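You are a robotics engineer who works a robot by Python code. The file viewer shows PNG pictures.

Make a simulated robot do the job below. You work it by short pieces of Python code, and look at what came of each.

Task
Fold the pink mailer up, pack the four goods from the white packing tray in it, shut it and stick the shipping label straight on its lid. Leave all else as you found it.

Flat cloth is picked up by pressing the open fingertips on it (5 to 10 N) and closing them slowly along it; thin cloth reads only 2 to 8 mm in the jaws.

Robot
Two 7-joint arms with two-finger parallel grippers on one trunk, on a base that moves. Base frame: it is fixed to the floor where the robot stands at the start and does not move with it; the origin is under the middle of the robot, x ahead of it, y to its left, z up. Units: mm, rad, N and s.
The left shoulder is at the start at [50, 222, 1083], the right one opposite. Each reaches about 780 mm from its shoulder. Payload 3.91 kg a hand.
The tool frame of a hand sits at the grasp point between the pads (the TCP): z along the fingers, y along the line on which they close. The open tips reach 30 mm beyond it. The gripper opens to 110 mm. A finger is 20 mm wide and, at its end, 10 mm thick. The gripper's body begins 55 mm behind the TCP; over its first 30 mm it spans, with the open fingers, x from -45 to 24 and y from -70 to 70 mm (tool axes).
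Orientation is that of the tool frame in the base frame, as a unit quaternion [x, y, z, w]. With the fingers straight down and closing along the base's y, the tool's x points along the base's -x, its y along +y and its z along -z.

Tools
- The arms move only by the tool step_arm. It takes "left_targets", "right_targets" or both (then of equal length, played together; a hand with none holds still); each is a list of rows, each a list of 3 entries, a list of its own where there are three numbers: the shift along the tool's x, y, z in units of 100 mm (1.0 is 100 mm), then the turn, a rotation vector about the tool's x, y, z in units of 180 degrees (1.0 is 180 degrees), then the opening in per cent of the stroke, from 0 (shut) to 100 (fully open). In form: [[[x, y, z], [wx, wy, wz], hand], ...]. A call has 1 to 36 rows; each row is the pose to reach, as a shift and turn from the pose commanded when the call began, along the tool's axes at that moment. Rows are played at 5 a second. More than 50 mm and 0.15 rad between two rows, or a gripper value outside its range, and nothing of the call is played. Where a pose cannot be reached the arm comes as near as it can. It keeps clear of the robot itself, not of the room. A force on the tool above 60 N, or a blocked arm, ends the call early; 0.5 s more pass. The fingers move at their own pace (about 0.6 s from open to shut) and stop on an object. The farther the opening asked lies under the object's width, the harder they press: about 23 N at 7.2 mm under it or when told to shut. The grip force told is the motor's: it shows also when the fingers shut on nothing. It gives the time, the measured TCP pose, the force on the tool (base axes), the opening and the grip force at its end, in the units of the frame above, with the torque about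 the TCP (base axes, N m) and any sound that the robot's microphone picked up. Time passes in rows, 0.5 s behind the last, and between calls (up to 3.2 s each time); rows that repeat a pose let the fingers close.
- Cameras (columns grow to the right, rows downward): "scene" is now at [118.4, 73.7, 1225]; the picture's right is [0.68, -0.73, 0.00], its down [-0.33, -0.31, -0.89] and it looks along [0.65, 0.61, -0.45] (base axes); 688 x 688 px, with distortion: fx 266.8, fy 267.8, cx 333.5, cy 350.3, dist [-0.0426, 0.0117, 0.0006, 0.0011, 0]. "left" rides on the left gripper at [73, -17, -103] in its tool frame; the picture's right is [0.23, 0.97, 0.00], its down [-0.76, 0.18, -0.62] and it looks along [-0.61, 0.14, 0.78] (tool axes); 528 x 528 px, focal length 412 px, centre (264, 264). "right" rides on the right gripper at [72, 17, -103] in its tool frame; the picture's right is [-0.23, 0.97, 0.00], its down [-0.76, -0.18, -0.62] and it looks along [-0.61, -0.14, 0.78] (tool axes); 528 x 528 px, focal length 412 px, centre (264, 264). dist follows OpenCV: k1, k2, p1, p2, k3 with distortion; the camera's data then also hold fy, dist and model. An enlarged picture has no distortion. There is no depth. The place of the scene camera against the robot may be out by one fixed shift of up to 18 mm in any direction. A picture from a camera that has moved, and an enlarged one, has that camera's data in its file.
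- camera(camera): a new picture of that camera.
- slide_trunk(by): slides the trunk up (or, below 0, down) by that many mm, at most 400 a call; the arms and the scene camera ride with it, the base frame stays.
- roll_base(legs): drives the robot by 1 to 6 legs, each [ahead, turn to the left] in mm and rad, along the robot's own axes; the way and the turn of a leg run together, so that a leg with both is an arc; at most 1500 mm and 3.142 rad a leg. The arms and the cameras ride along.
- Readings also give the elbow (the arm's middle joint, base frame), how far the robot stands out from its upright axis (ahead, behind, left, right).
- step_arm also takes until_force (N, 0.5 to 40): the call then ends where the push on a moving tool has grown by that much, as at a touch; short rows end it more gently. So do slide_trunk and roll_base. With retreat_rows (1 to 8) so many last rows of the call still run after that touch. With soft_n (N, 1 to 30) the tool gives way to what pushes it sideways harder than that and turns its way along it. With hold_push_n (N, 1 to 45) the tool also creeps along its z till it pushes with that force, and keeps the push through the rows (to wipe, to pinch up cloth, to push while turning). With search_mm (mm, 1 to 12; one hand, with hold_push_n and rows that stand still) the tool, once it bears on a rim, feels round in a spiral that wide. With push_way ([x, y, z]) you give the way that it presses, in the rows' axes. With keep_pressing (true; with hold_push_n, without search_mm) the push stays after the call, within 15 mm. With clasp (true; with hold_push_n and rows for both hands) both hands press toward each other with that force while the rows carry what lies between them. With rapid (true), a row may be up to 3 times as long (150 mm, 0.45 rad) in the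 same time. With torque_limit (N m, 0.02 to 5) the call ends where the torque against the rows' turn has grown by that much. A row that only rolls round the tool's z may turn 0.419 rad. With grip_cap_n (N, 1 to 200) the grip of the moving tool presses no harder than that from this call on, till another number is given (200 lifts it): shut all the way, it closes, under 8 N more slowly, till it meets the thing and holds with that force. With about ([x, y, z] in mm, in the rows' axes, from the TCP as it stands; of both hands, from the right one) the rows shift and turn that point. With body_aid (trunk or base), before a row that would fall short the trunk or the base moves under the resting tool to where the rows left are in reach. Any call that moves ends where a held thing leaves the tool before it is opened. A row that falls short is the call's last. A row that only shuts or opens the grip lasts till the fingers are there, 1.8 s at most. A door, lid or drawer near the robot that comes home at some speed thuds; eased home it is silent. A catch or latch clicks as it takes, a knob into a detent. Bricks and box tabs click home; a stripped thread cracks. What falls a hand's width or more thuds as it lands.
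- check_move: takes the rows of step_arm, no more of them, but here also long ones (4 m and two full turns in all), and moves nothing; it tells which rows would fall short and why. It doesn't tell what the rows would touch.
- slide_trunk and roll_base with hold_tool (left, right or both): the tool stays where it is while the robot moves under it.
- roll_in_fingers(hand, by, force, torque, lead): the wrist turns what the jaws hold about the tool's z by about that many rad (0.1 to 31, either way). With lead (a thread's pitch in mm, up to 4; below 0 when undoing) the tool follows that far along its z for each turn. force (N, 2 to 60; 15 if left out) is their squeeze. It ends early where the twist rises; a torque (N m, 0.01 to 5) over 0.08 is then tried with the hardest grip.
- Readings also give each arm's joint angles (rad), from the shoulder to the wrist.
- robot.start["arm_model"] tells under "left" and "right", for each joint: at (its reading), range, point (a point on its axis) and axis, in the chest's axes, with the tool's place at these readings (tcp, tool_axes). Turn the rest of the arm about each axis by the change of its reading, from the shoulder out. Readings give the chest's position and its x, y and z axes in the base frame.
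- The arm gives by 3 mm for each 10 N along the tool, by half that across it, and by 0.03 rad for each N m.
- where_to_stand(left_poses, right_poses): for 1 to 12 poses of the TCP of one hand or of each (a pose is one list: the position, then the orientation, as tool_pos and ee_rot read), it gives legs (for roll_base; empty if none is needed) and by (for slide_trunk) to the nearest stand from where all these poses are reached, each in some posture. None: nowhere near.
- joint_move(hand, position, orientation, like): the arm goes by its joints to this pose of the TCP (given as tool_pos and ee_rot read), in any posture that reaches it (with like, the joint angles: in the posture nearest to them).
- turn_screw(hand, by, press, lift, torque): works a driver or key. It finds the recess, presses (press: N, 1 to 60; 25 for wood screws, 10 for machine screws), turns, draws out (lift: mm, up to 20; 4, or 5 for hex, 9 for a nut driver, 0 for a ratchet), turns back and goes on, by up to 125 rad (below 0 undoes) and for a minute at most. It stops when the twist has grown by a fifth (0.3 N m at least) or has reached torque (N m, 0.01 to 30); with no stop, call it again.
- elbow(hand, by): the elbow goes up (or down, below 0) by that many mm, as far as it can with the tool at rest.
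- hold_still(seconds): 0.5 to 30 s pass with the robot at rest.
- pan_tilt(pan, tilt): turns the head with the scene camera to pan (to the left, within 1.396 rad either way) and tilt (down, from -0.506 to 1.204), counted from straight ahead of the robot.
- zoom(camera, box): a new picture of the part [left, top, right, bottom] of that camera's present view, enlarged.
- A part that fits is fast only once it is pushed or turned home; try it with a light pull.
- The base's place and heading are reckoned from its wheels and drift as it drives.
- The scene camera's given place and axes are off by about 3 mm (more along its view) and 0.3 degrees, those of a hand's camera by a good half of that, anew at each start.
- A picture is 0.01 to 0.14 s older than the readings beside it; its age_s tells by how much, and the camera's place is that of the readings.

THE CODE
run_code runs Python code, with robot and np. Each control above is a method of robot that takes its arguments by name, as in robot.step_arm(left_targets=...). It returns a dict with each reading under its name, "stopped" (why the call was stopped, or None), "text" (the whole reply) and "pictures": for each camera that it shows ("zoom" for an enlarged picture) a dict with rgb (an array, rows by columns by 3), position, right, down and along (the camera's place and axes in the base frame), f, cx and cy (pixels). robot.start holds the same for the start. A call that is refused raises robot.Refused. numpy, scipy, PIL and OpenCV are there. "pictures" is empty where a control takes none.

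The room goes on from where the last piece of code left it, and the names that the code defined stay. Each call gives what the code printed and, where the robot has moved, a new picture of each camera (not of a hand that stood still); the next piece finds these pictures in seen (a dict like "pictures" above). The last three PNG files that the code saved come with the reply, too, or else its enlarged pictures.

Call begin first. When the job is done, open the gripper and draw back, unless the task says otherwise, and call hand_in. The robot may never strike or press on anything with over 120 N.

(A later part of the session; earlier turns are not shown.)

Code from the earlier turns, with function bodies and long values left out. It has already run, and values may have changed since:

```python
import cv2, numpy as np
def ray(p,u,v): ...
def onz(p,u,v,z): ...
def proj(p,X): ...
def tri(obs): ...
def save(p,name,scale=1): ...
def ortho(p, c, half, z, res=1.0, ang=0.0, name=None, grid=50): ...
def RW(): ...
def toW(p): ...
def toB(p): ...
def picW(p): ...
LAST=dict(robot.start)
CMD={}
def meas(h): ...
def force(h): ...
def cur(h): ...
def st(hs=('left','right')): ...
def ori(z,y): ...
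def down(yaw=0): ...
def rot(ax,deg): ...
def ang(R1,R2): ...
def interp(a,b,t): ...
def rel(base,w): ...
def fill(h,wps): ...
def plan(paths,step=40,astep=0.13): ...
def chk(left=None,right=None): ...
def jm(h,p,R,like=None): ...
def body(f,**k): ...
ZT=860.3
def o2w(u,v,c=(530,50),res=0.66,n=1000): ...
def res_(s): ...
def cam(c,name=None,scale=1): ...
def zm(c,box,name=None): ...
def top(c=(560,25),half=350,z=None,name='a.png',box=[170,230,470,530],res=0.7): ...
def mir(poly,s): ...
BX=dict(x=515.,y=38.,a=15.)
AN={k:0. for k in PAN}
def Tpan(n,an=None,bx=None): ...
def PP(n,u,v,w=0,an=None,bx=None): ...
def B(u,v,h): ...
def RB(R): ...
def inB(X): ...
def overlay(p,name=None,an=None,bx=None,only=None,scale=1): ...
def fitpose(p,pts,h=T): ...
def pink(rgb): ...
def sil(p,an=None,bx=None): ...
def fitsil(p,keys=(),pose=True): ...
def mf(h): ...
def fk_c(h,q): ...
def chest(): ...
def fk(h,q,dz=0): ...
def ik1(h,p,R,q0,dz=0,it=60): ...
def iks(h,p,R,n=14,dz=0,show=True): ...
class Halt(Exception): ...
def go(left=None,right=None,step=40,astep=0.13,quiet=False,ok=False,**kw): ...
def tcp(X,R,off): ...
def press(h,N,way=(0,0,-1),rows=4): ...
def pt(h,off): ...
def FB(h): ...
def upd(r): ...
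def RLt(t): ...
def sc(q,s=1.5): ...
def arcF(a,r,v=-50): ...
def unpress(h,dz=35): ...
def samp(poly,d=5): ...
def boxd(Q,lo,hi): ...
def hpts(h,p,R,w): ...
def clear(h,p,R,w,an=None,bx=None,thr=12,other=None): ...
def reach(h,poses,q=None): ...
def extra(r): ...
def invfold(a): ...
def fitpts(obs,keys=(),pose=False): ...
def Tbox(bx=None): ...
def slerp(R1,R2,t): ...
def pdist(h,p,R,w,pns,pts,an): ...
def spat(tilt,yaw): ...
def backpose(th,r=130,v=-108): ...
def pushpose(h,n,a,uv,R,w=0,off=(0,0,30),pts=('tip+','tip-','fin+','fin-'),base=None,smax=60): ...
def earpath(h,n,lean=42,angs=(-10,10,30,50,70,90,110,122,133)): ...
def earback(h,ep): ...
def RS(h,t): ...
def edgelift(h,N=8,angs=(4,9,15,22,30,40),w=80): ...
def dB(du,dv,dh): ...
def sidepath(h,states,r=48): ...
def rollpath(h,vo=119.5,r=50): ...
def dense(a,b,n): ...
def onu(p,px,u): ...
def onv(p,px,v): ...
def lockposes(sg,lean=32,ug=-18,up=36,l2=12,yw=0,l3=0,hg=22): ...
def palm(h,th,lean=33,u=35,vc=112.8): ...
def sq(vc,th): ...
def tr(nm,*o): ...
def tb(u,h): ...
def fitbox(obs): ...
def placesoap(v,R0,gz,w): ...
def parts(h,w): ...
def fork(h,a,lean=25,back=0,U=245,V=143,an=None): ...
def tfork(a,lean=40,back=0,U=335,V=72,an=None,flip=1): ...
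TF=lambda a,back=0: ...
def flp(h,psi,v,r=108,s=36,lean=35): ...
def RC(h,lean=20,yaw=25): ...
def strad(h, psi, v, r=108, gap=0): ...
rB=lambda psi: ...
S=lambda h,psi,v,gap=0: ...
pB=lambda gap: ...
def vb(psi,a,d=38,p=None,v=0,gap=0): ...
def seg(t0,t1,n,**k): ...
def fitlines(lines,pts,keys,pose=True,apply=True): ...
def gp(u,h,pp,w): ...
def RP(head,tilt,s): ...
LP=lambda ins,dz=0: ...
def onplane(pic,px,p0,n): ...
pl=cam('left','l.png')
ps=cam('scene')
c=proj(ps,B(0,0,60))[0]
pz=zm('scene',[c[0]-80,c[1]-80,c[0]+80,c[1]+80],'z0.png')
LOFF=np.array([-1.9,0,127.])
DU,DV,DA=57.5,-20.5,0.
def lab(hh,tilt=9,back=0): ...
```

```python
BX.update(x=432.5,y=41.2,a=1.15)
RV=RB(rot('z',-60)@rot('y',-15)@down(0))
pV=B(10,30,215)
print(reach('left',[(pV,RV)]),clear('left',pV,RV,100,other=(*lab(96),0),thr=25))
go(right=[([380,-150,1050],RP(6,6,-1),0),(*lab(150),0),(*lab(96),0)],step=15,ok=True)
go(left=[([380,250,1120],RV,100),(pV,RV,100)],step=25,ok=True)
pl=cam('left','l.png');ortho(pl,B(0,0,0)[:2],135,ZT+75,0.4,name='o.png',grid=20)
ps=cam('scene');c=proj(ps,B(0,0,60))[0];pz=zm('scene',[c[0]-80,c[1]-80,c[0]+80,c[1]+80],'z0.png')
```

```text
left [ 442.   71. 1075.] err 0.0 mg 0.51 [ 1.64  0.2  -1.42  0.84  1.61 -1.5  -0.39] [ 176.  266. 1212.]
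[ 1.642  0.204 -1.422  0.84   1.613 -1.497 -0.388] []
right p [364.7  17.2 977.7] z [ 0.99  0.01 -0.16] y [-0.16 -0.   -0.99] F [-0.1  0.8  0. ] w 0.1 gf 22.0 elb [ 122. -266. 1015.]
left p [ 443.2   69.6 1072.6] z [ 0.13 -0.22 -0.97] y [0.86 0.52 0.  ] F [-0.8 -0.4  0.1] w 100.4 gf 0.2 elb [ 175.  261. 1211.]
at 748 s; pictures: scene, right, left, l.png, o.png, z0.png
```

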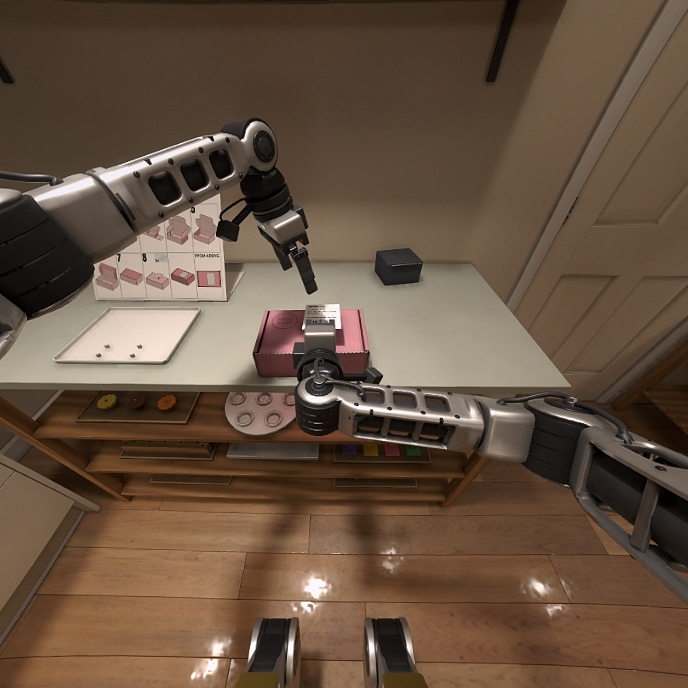

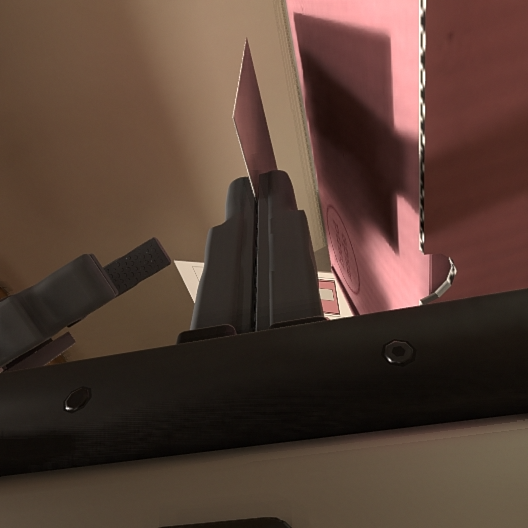

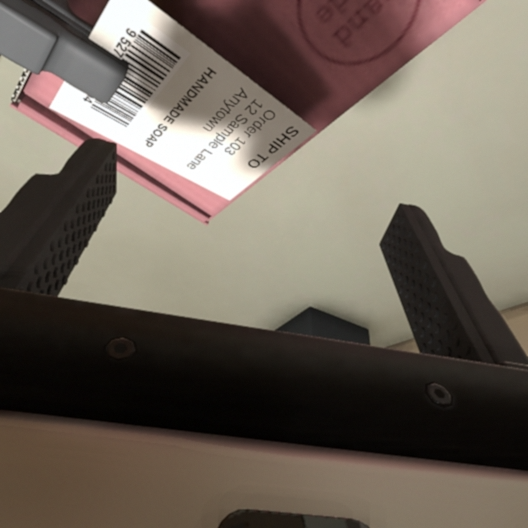

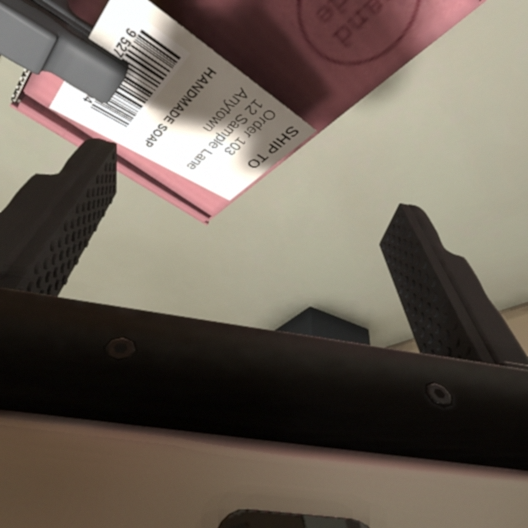

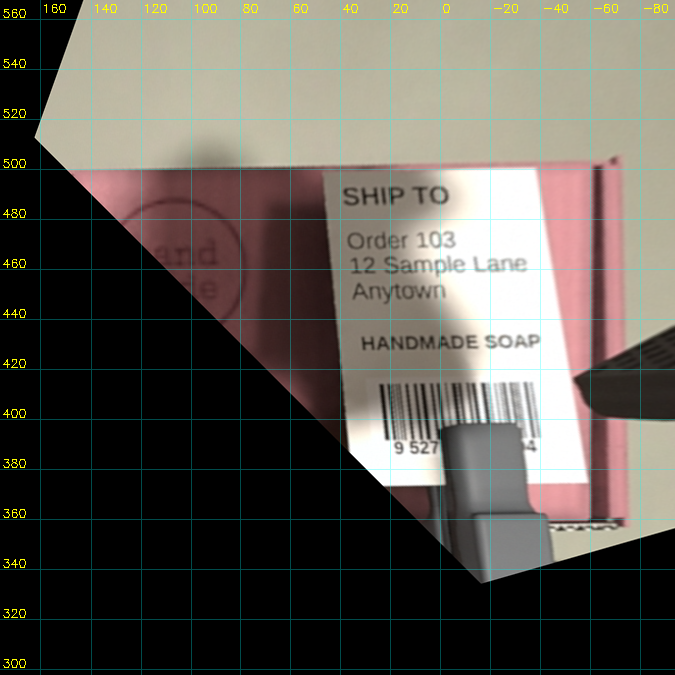

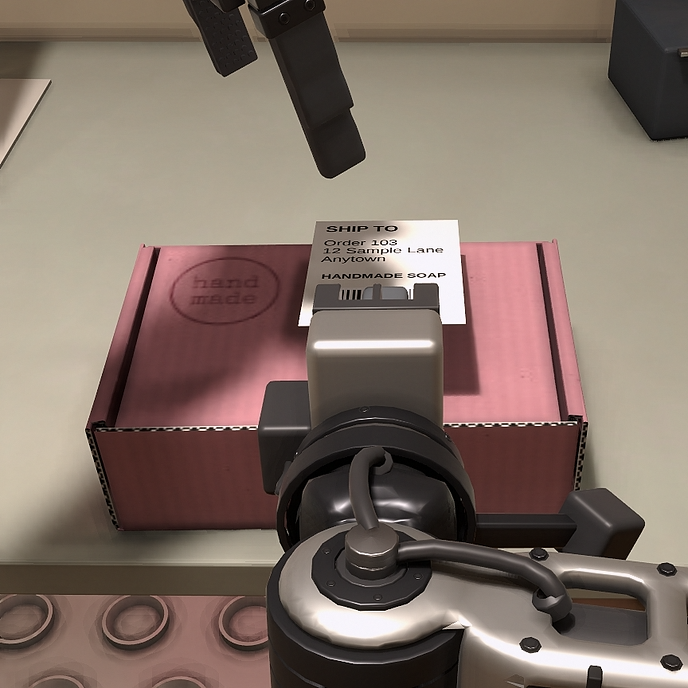

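```python
p,R=meas('right')
def ad(a,b): d=b-a;return np.degrees(np.arctan2(d[1],d[0]))
for pic,D in ((pl,dict(BL=(315,132),BR=(230,201),FR=(50,106))),(pz,dict(BL=(316,221),BR=(457,220),FR=(465,324),FL=(299,324)))):
    X={k:onplane(pic,v,p,R[:,1]) for k,v in D.items()}
    print({k:inB(v).round(1) for k,v in X.items()},'far edge',ad(X['BR'],X['BL'])-90,'right edge',ad(X['FR'],X['BR']))
print('tri',[ (inB(tri([(pl,*a),(pz,*b)])[0]).round(1),tri([(pl,*a),(pz,*b)])[1]) for a,b in (((315,132),(316,221)),((230,201),(457,220)),((50,106),(465,324)))])
print('box BR top',inB(tri([(pl,208,223),(pz,558,241)])[0]).round(1),'FR top',inB(tri([(pl,12,102),(pz,586,420)])[0]).round(1))
print('hand heading',np.degrees(np.arctan2(R[1,2],R[0,2])),'roll',np.degrees(np.arcsin(R[2,0])))
im=ortho(pl,B(0,0,0)[:2],135,ZT+75,0.2,grid=0).astype(float)
# back edge of lid and right wall's outer edge in left ortho
red=im[...,0]-im[...,1];n=im.shape[0];c0=B(0,0,0)
def edge(rows,cols,axis):
    P=[]
    for k in (cols if axis==0 else rows):
        s=red[rows[0]:rows[-1],k] if axis==0 else red[k,cols[0]:cols[-1]]
        g=np.abs(np.gradient(cv2.GaussianBlur(s.reshape(-1,1),(1,7),0).ravel()));j=g.argmax()
        P.append((rows[0]+j,k) if axis==0 else (k,cols[0]+j))
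    P=np.array(P,float);return c0[0]+(n/2-P[:,0])*0.2,c0[1]+(n/2-P[:,1])*0.2
x,y=edge(range(300,360),list(range(180,620,10))+list(range(1090,1170,10)),0);f=np.polyfit(y,x,1);print('back edge',-np.degrees(np.arctan(f[0])),np.polyval(f,41),np.std(x-np.polyval(f,y)))
x,y=edge(list(range(340,660,10))+list(range(860,1030,10)),range(1225,1275),1);f=np.polyfit(x,y,1);print('right edge',np.degrees(np.arctan(f[0])),np.polyval(f,432),np.std(y-np.polyval(f,x)))
```

```text
{'BL': array([54.6, 14. , 98. ]), 'BR': array([ 55. , -61.3,  97.8]), 'FR': array([-57.9, -59.4, 116. ])} far edge 1.4642423480524798 right edge 0.21600703965987822
{'BL': array([60.3, 16.5, 97.1]), 'BR': array([ 60. , -59.4,  97. ]), 'FR': array([-53. , -58.9, 115.2]), 'FL': array([-51.4,  16.6, 115.2])} far edge 0.9216534284187787 right edge 0.8841046122165063
tri [(array([ 52.5,  15.8, 102.1]), [0.1, 0.1]), (array([ 53.6, -59. , 100.9]), [0.3, 0.3]), (array([-57.5, -58.2, 118.2]), [0.7, 0.7])]
box BR top [  72.9 -116.3   72.5] FR top [ -76.9 -113.7   74.9]
hand heading 0.8384273554176762 roll -0.07279784399001536
back edge 1.0646014347408723 501.22311361447504 0.270072367789483
right edge 1.2077467504487505 -73.58792179832967 0.2949588573223736
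at 748 s; pictures: none, as the robot has not moved
```

```python
DV=-19;DA=0.15
go(right=[(*lab(79),0)],step=2,until_force=2)
print(inB(pt('right',LOFF)).round(1))
pq=zm('right',[200,0,360,160],'q.png');pl=cam('left');ortho(pl,B(0,-20,0)[:2],100,ZT+75,0.3,name='o.png',grid=20)
```

```text
right p [364.3  19.7 960.7] z [ 0.99  0.01 -0.16] y [-0.16 -0.   -0.99] F [ 0.3 -0.  -0.5] w 0.1 gf 22.0 elb [ 114. -264. 1011.]
[ 56.8 -18.9  80.1]
at 750 s; pictures: scene, right, q.png, o.png
```

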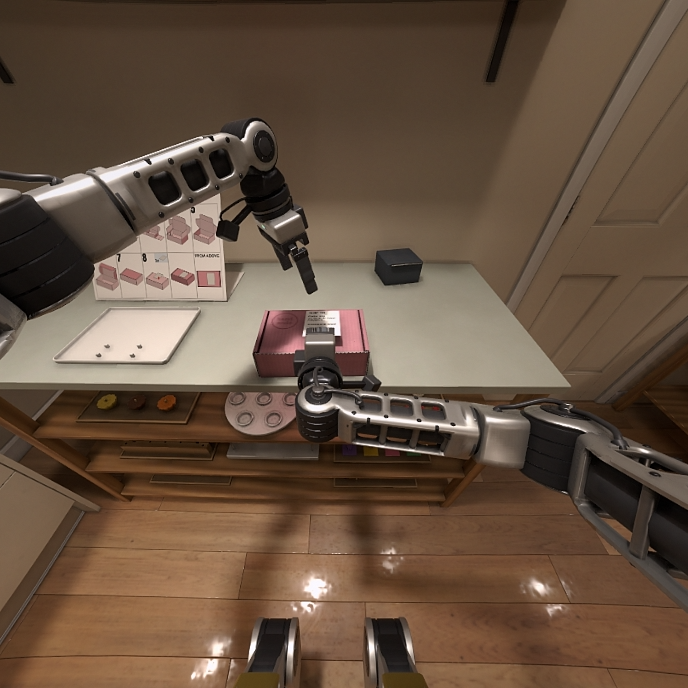

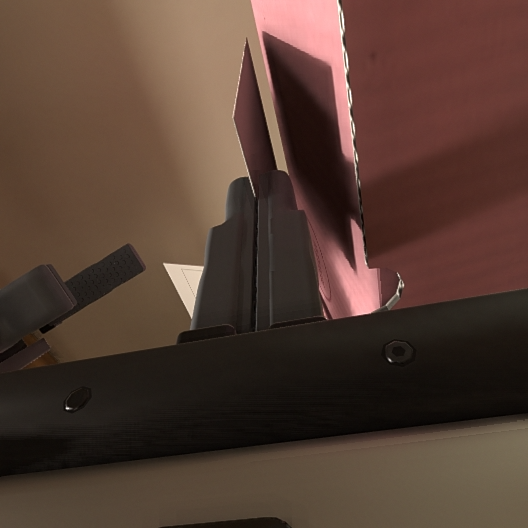

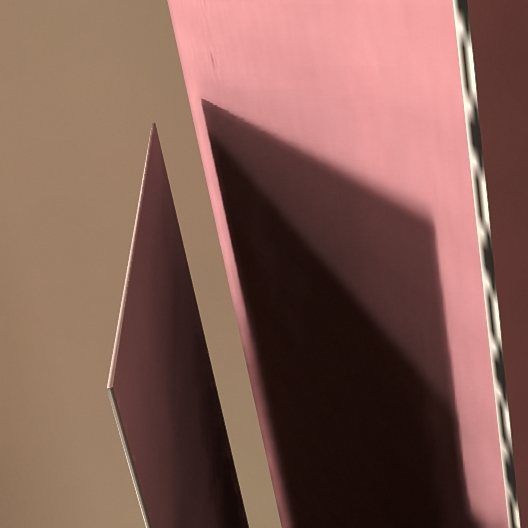

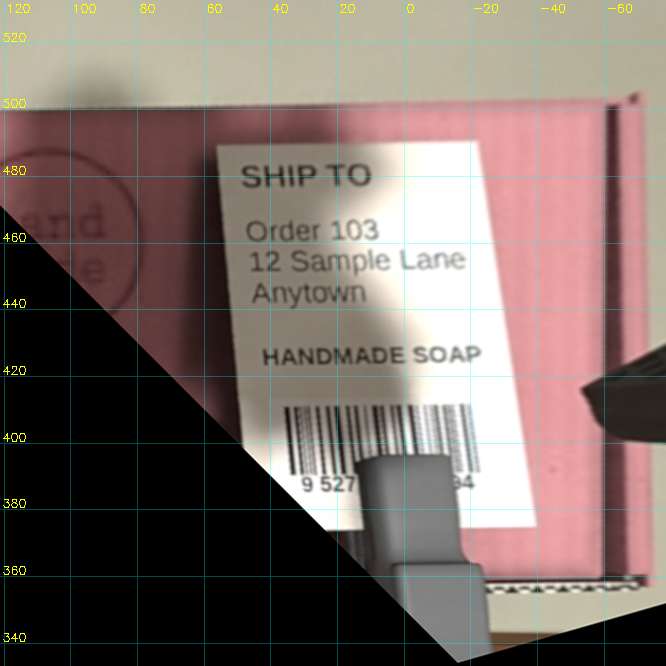

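```python
go(right=[(*lab(77,10),0),(*lab(73,10),0)],step=1,until_force=2)
print(inB(pt('right',LOFF)).round(1),inB(pt('right',(0,15,5))).round(1),inB(pt('right',(0,10,30))).round(1))
pq=zm('right',[200,0,360,160],'q.png');pl=cam('left');ortho(pl,B(0,-20,0)[:2],100,ZT+73,0.3,name='o.png',grid=20)
```

```text
right p [365.3  19.2 955.6] z [ 0.98  0.01 -0.17] y [-0.17 -0.   -0.98] F [-0.4 -0.3  1. ] w 0.1 gf 21.6 elb [ 114. -262. 1008.]
[ 57.4 -19.6  73.1] [-65.3 -20.7  79.7] [-39.8 -20.8  80.2]
at 751 s; pictures: scene, right, q.png, o.png
```

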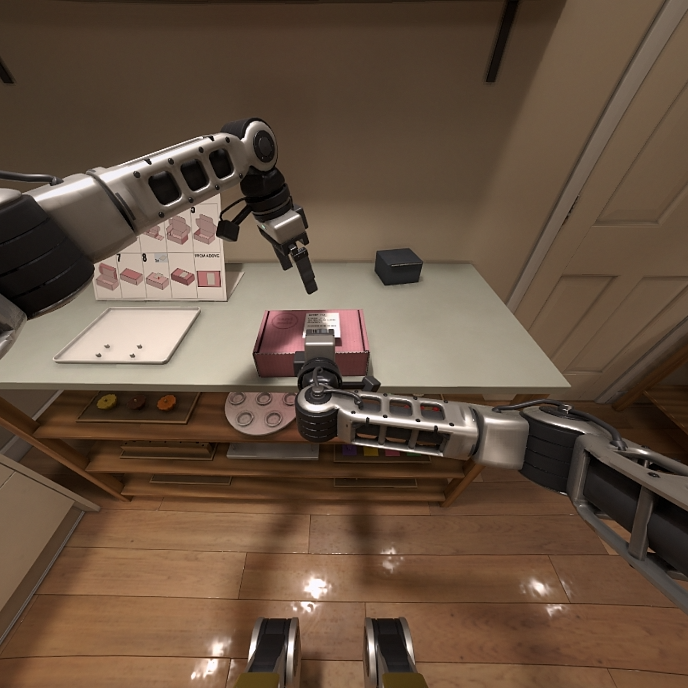

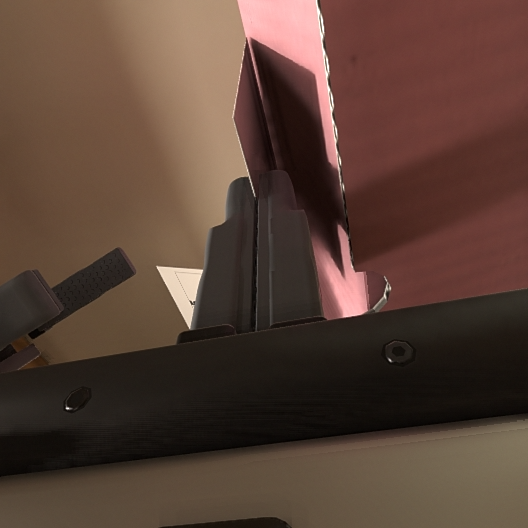

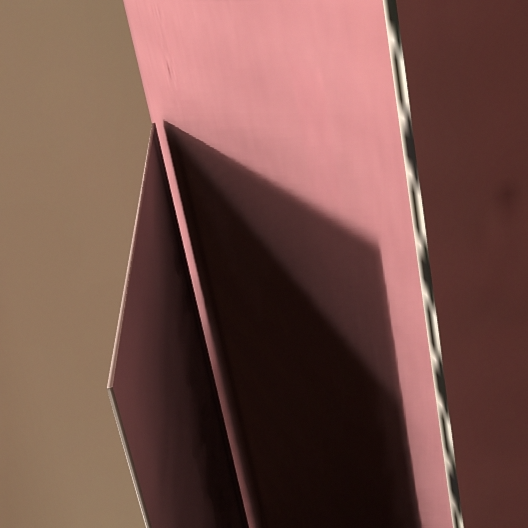

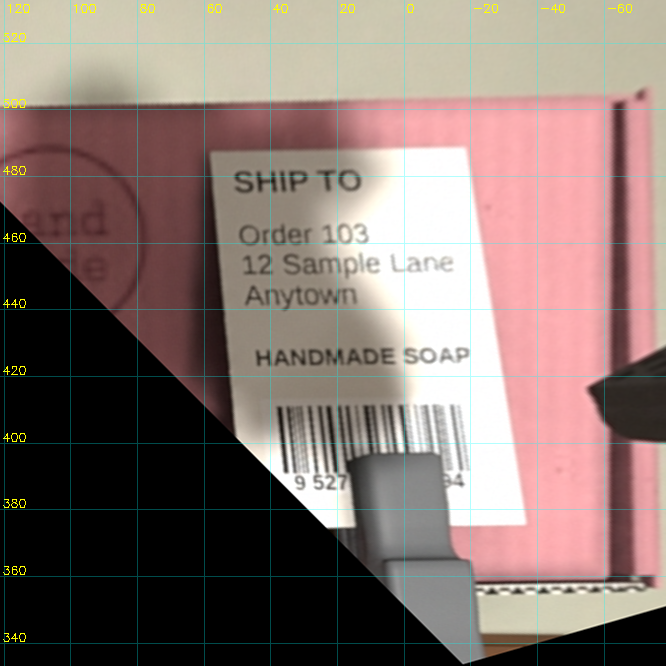

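```python
RPn=RB(rot('z',-65)@rot('y',-35)@down(0))
pin=lambda u,v,h:(tcp(B(u,v,h),RPn,(10,-10,30)),RPn,0)
print(clear('left',*pin(46,-23,76),other=(*lab(73,10),0),thr=15));reach('left',[pin(46,-23,120)[:2],pin(46,-23,72)[:2]])
go(right=[(*lab(71.2,10),0)]*2)
go(left=[pin(46,-23,150),pin(46,-23,86)],step=15)
go(left=[pin(46,-23,66)],step=1,until_force=2.5);print(inB(pt('left',(10,-10,30))).round(1));st(['right'])
pq=zm('right',[170,0,370,200],'q.png');pl=cam('left','l.png')
ps=cam('scene');c=proj(ps,B(0,0,60))[0];pz=zm('scene',[c[0]-70,c[1]-70,c[0]+70,c[1]+70],'z0.png')
```

```text
[(1.5, 'tip+', 'lid'), (1.6, 'tip-', 'lid'), (8.0, 'tip+', 'B')]
    left [ 484.   32. 1011.] err 0.0 mg 0.55 [ 1.4   0.15 -1.17  0.7   1.54 -1.18 -0.67] [ 175.  251. 1144.]
    left [484.  32. 963.] err 0.0 mg 0.52 [ 1.3   0.12 -1.11  0.65  1.46 -1.13 -0.73] [ 170.  243. 1118.]
right p [365.1  19.  956.2] z [ 0.98  0.01 -0.17] y [-0.17 -0.   -0.98] F [ 0.  -0.6  1. ] w 0.1 gf 21.4 elb [ 112. -264. 1009.]
left p [484.3  32.3 975.7] z [ 0.25 -0.52 -0.82] y [ 0.9   0.44 -0.  ] F [ 0.5 -1.5  0.1] w 4.9 gf 0.0 elb [ 175.  249. 1137.]
  >> stopped in row 14 (left hand): the force on the tool changed by as much as was asked; the commanded pose now lies on the row's line, as far along as the tool got
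left p [483.2  29.8 965.2] z [ 0.25 -0.52 -0.82] y [ 0.9   0.44 -0.  ] F [-0.6  0.1  1.9] w 0.0 gf 10.3 elb [ 174.  245. 1134.]
[ 45.2 -24.9  74.6]
right p [365.   19.2 956.3] z [ 0.98  0.01 -0.17] y [-0.17 -0.   -0.98] F [0.4 0.2 0. ] w 0.1 gf 21.8 elb [ 114. -264. 1007.]
at 758 s; pictures: scene, left, q.png, l.png, z0.png
```

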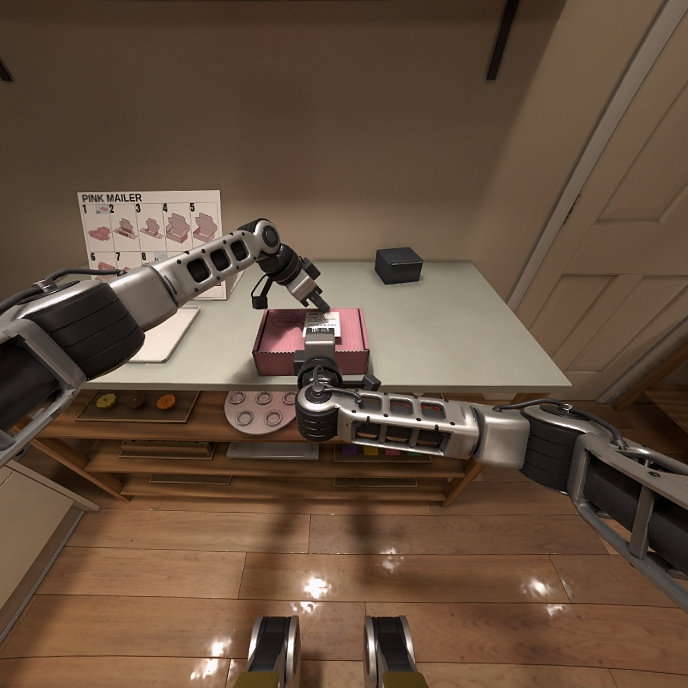

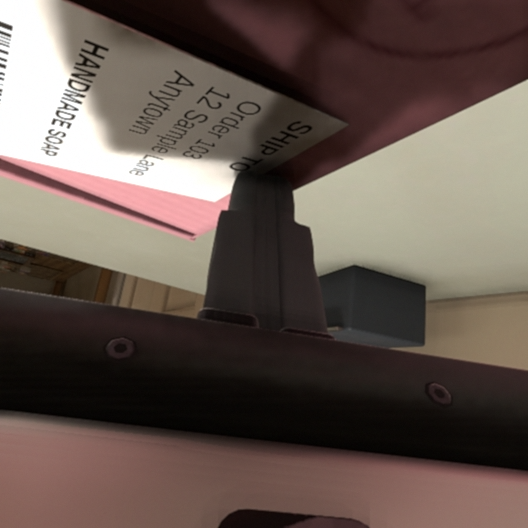

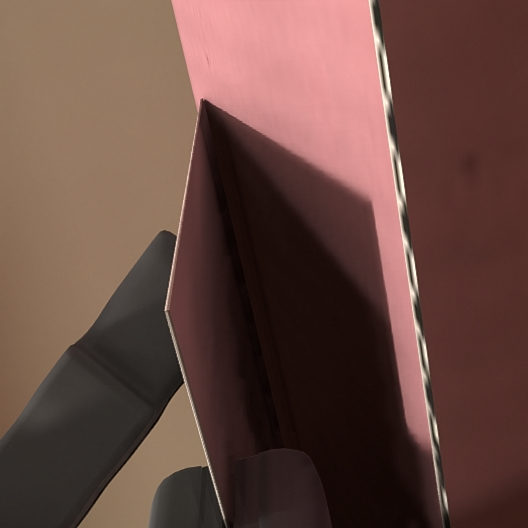

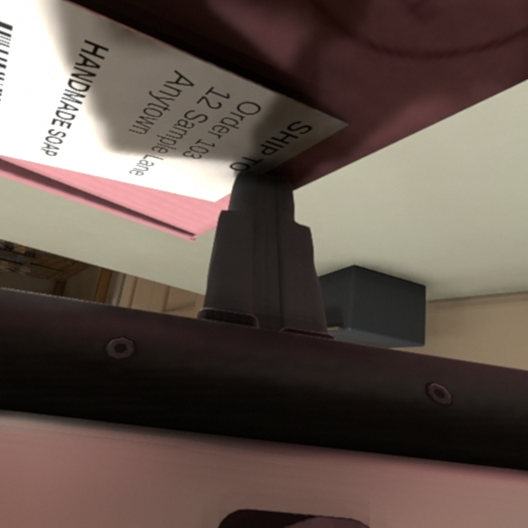

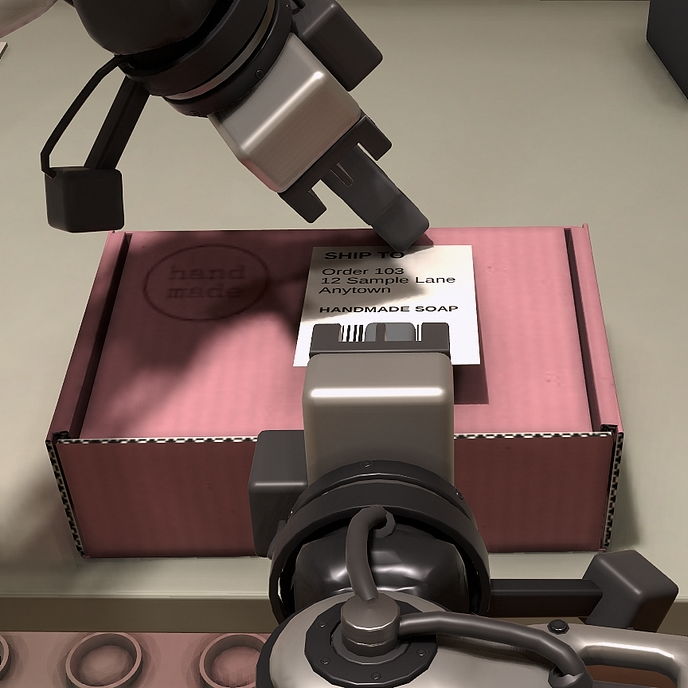

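```python
press('left',4)
p,R=cur('right')
go(right=[(p+[0,0,1],R,5)]*4,ok=True)
pq=zm('right',[170,0,420,250],'q0.png')
ub=rot('z',BX['a'])@np.array([1.,0,0])
go(right=[(p+[0,0,1]-ub*k,R,5) for k in (3,6,9,12,15,18,21,24,27,30,36,42)],ok=True);st(['left'])
pq=zm('right',[170,0,420,250],'q.png')
pz=zm('scene',[c[0]-70,c[1]-70,c[0]+70,c[1]+70],'z0.png')
```

```text
left p [483.9  29.9 964.8] z [ 0.25 -0.52 -0.82] y [ 0.9   0.44 -0.  ] F [-0.5 -0.1  3.8] w 0.0 gf 9.8 elb [ 175.  248. 1131.]
right p [365.   20.4 956.3] z [ 0.98  0.01 -0.17] y [-0.17 -0.   -0.98] F [ 0.2  0.2 -0.5] w 3.9 gf 0.0 elb [ 117. -262. 1008.]
right p [322.6  19.  956.6] z [ 0.98  0.01 -0.17] y [-0.17 -0.   -0.98] F [-0.   0.4 -0.8] w 3.9 gf 0.0 elb [ 105. -270.  995.]
left p [484.5  30.3 964. ] z [ 0.25 -0.52 -0.82] y [ 0.9   0.44 -0.  ] F [-0.8  0.7  3.3] w 0.0 gf 10.1 elb [ 175.  248. 1131.]
at 762 s; pictures: scene, right, q0.png, q.png, z0.png
```

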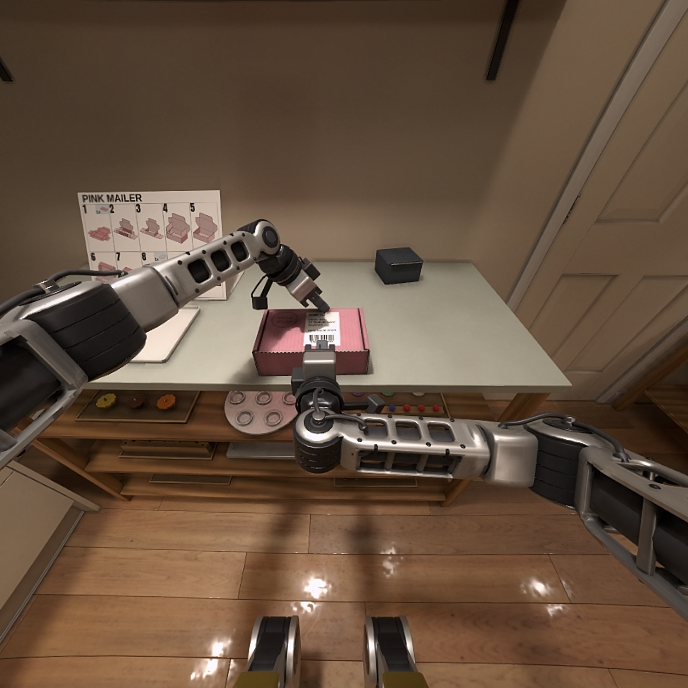

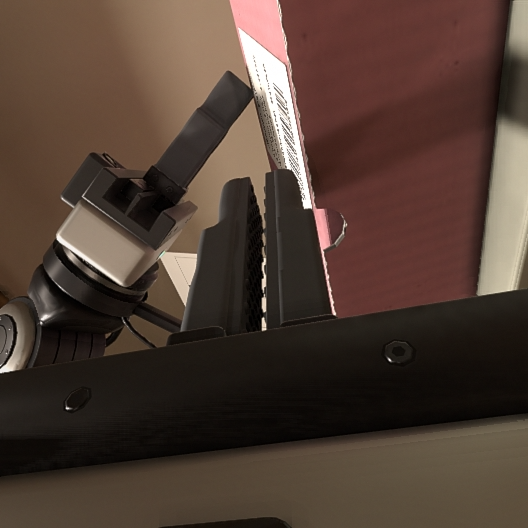

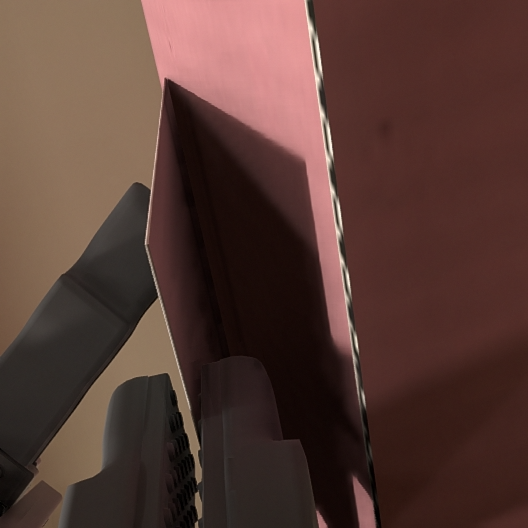

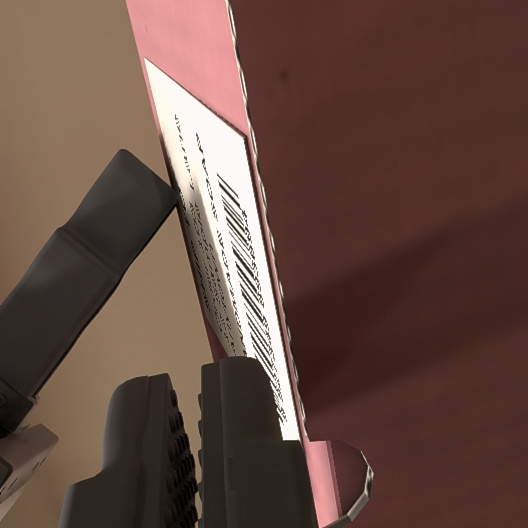

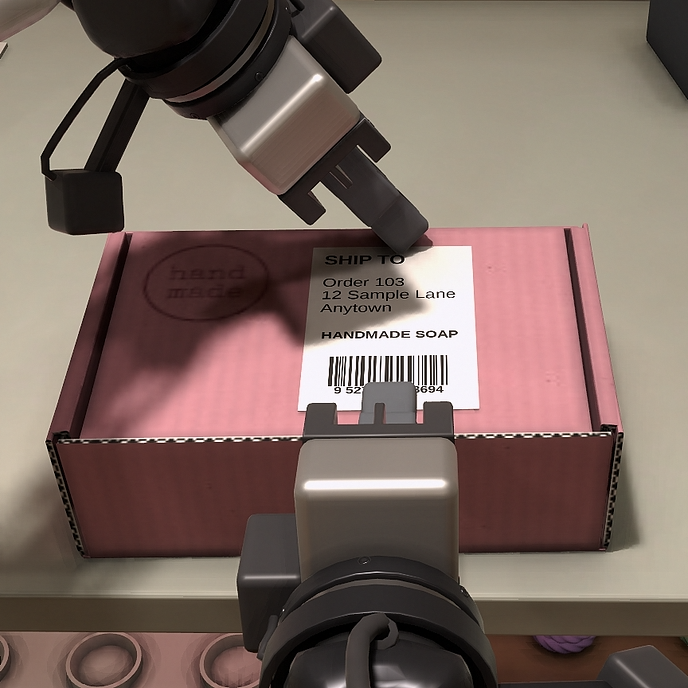

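```python
p,R=cur('right')
go(right=[(p+[0,0,60],R,20),([330,-230,ZT+220],RP(10,25,-1),40)],step=25)
pz=zm('scene',[c[0]-70,c[1]-70,c[0]+70,c[1]+70],'z0.png');ortho(pz,B(0,0,0)[:2],130,ZT+73,0.38,name='o.png',grid=0)
unpress('left',30)
pl=cam('left','l.png')
```

```text
right p [ 329.5 -229.2 1082.3] z [ 0.89  0.15 -0.42] y [-0.42 -0.07 -0.91] F [-0.3  0.6  0.9] w 40.0 gf 0.1 elb [ -10. -492. 1136.]
at 767 s; pictures: scene, right, left, z0.png, o.png, l.png
```

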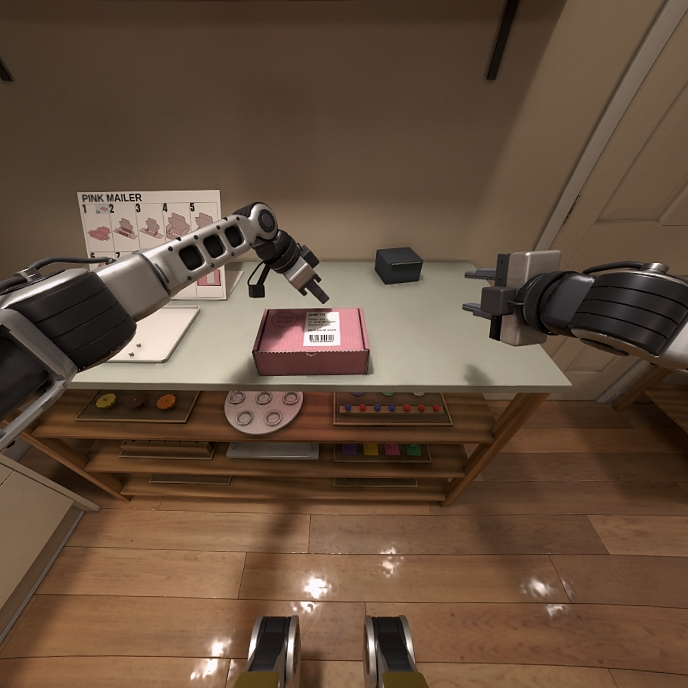

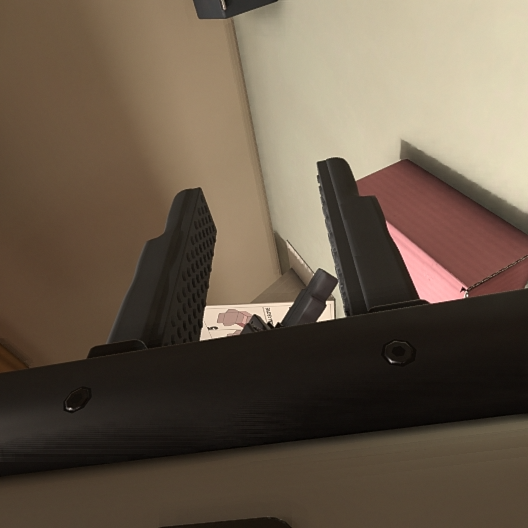

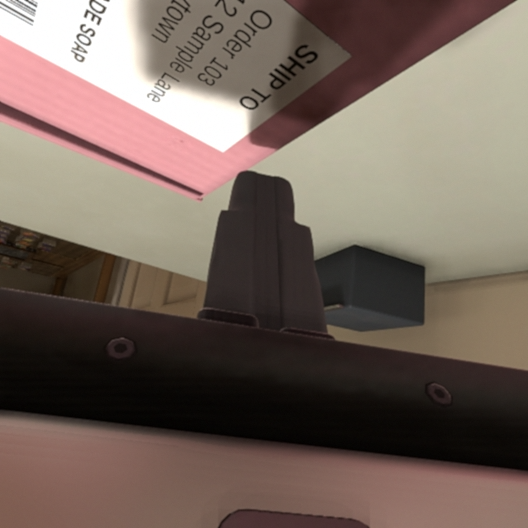

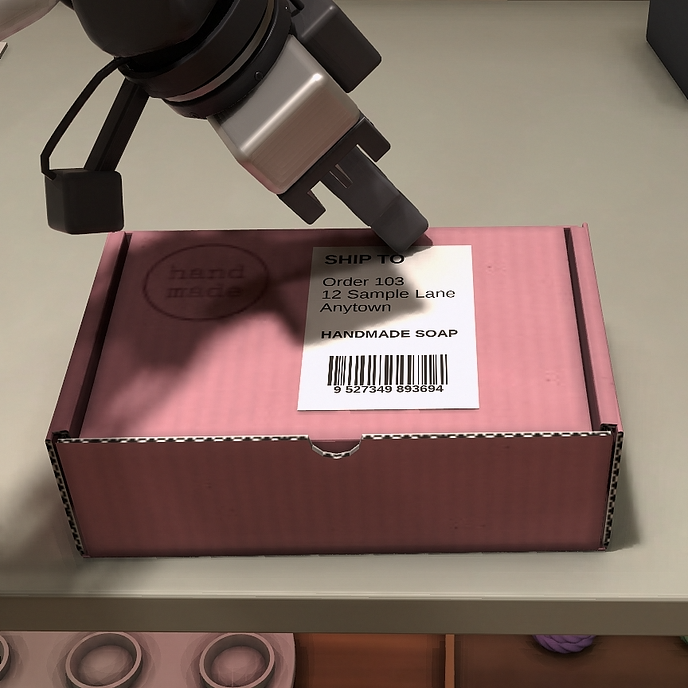

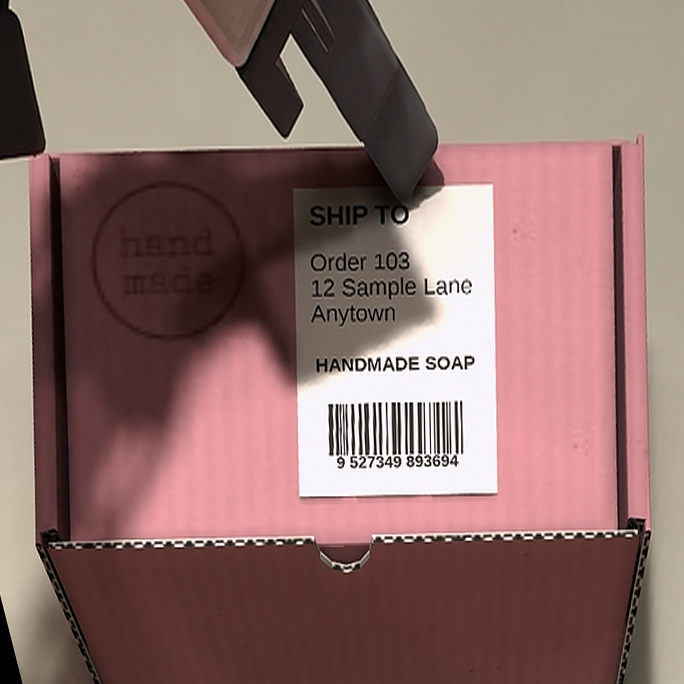

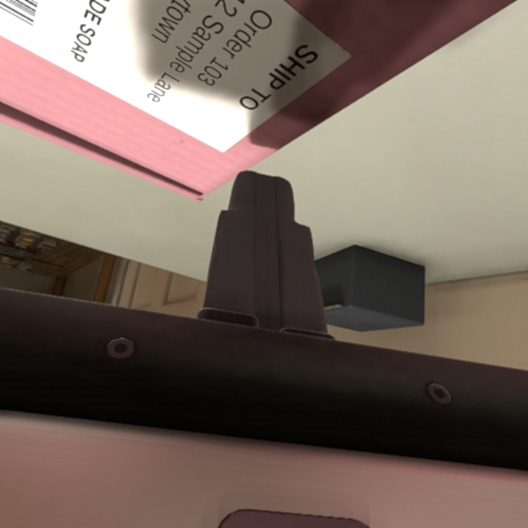

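```python
pn=lambda u,v,h:(tcp(B(u,v,h),RPn,(10,0,30)),RPn,0)
def dab(u,v,N=6):
    go(left=[pn(u,v,84)],step=15,quiet=True)
    go(left=[pn(u,v,64)],step=2,until_force=2,quiet=True);h0=inB(pt('left',(10,0,30)))[2]
    p,R=cur('left')
    go(left=[(p,R,0)]*7,hold_push_n=N,push_way=list(map(float,R.T@np.array([0,0,-1.]))),quiet=True)
    print((u,v),'touch %.1f'%h0,inB(pt('left',(10,0,30))).round(1),force('left').round(1),LAST.get('heard') if 'heard' in LAST['text'] else '')
    CMD.pop('left',None);p,R=meas('left');go(left=[(p+[0,0,12],RPn,0)],quiet=True)
for u in (35,0): dab(u,-19,6)
pz=zm('scene',[c[0]-70,c[1]-70,c[0]+70,c[1]+70],'z0.png')
```

```text
>> stopped in row 8 (left hand): the force on the tool changed by as much as was asked; the commanded pose now lies on the row's line, as far along as the tool got
(35, -19) touch 72.3 [ 33.5 -19.9  71.9] [-0.6  1.5  5.9] 
  >> stopped in row 7 (left hand): the force on the tool changed by as much as was asked; the commanded pose now lies on the row's line, as far along as the tool got
(0, -19) touch 71.3 [  1.6 -18.8  71. ] [-0.4  1.7  5.1]
at 778 s; pictures: scene, left, z0.png
```

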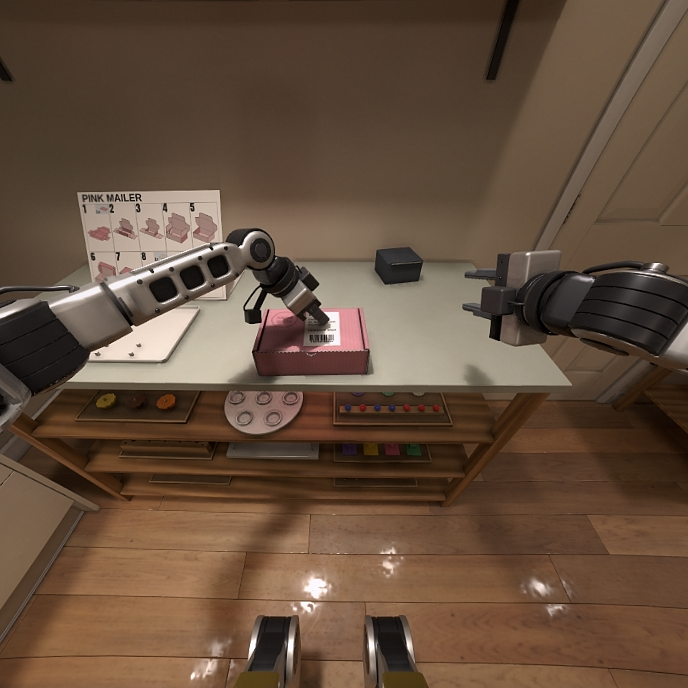

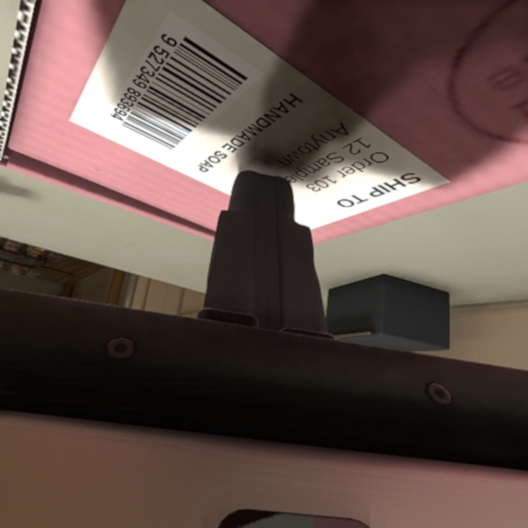

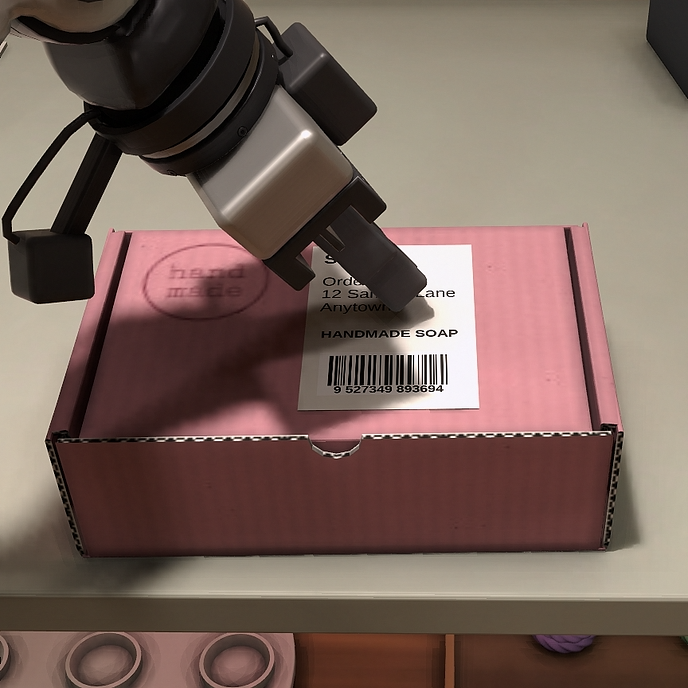

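```python
dab(-42,-19,6)
pz=zm('scene',[c[0]-70,c[1]-70,c[0]+70,c[1]+70],'z0.png')
```

```text
>> stopped in row 7 (left hand): the force on the tool changed by as much as was asked; the commanded pose now lies on the row's line, as far along as the tool got
(-42, -19) touch 71.2 [-42.2 -17.8  70.9] [-0.5  0.4  5.5]
at 783 s; pictures: scene, left, z0.png
```

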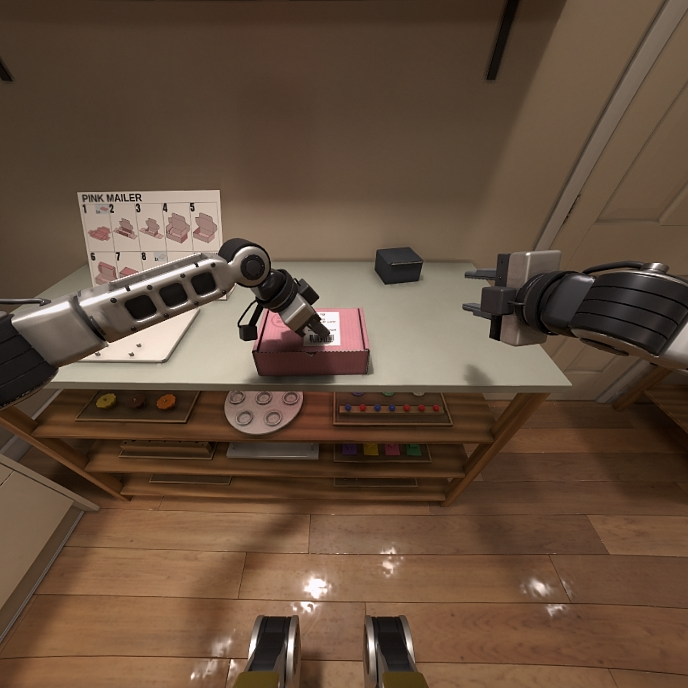

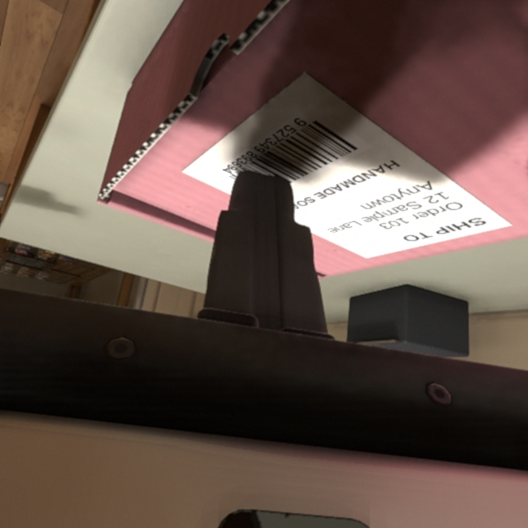

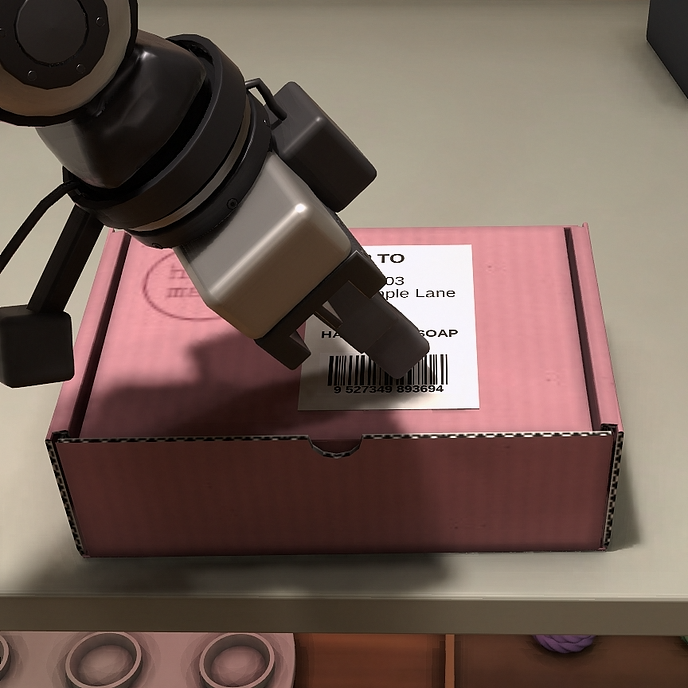

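```python
for u,v in ((-44,8),(-44,-19),(-44,-46),(-15,-46),(-15,-19),(-15,8),(15,8),(15,-19),(15,-46),(44,-46),(44,-19),(44,8),(0,-19)): dab(u,v,9)
go(left=[pn(0,0,130),(B(-20,70,230),RB(rot('z',-60)@rot('y',-15)@down(0)),100)],step=25)
pz=zm('scene',[c[0]-70,c[1]-70,c[0]+70,c[1]+70],'z0.png')
pl=cam('left');ortho(pl,B(0,0,0)[:2],130,ZT+72,0.38,name='o.png',grid=0)
```

```text
>> stopped in row 6 (left hand): the force on the tool changed by as much as was asked; the commanded pose now lies on the row's line, as far along as the tool got
(-44, 8) touch 70.1 [-44.3   6.2  70. ] [-0.9  1.8  8.7] 
  >> stopped in row 6 (left hand): the force on the tool changed by as much as was asked; the commanded pose now lies on the row's line, as far along as the tool got
(-44, -19) touch 70.8 [-45.3 -19.9  70.3] [-1.   1.4  8.9] 
  >> stopped in row 5 (left hand): the force on the tool changed by as much as was asked; the commanded pose now lies on the row's line, as far along as the tool got
(-44, -46) touch 71.9 [-42.3 -44.4  70.2] [-0.9  1.3  8.9] 
  >> stopped in row 5 (left hand): the force on the tool changed by as much as was asked; the commanded pose now lies on the row's line, as far along as the tool got
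(-15, -46) touch 72.1 [-15.6 -46.3  71.7] [ 0.1  1.7 10. ] 
  >> stopped in row 5 (left hand): the force on the tool changed by as much as was asked; the commanded pose now lies on the row's line, as far along as the tool got
(-15, -19) touch 71.4 [-15.3 -17.8  71. ] [-1.4  1.6  9.3] 
  >> stopped in row 6 (left hand): the force on the tool changed by as much as was asked; the commanded pose now lies on the row's line, as far along as the tool got
(-15, 8) touch 71.6 [-16.3   6.7  71.3] [-1.6  0.8  8.4] 
  >> stopped in row 5 (left hand): the force on the tool changed by as much as was asked; the commanded pose now lies on the row's line, as far along as the tool got
(15, 8) touch 72.7 [16.   8.1 72.2] [-1.1  2.   8.2] 
  >> stopped in row 5 (left hand): the force on the tool changed by as much as was asked; the commanded pose now lies on the row's line, as far along as the tool got
(15, -19) touch 71.8 [ 13.2 -19.9  71.4] [-1.9  2.2  9.4] 
  >> stopped in row 5 (left hand): the force on the tool changed by as much as was asked; the commanded pose now lies on the row's line, as far along as the tool got
(15, -46) touch 71.8 [ 15.7 -44.4  71.4] [-1.   1.5  7.2] 
  >> stopped in row 4 (left hand): the force on the tool changed by as much as was asked; the commanded pose now lies on the row's line, as far along as the tool got
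(44, -46) touch 73.5 [ 43.5 -46.   73. ] [-2.   1.4  9.1] 
  >> stopped in row 5 (left hand): the force on the tool changed by as much as was asked; the commanded pose now lies on the row's line, as far along as the tool got
(44, -19) touch 73.3 [ 45.2 -18.   72.9] [-0.6  1.3  9. ] 
  >> stopped in row 5 (left hand): the force on the tool changed by as much as was asked; the commanded pose now lies on the row's line, as far along as the tool got
(44, 8) touch 73.4 [44.2  6.5 73. ] [-1.4  1.   8.1] 
  >> stopped in row 4 (left hand): the force on the tool changed by as much as was asked; the commanded pose now lies on the row's line, as far along as the tool got
(0, -19) touch 71.5 [ -0.9 -18.1  71.2] [-0.7  1.7  8.6] 
left p [ 410.7  110.  1085.7] z [ 0.12 -0.22 -0.97] y [ 0.85  0.52 -0.01] F [-1.  -1.1 -0.8] w 100.2 gf 0.1 elb [ 167.  313. 1180.]
at 845 s; pictures: scene, left, z0.png, o.png
```

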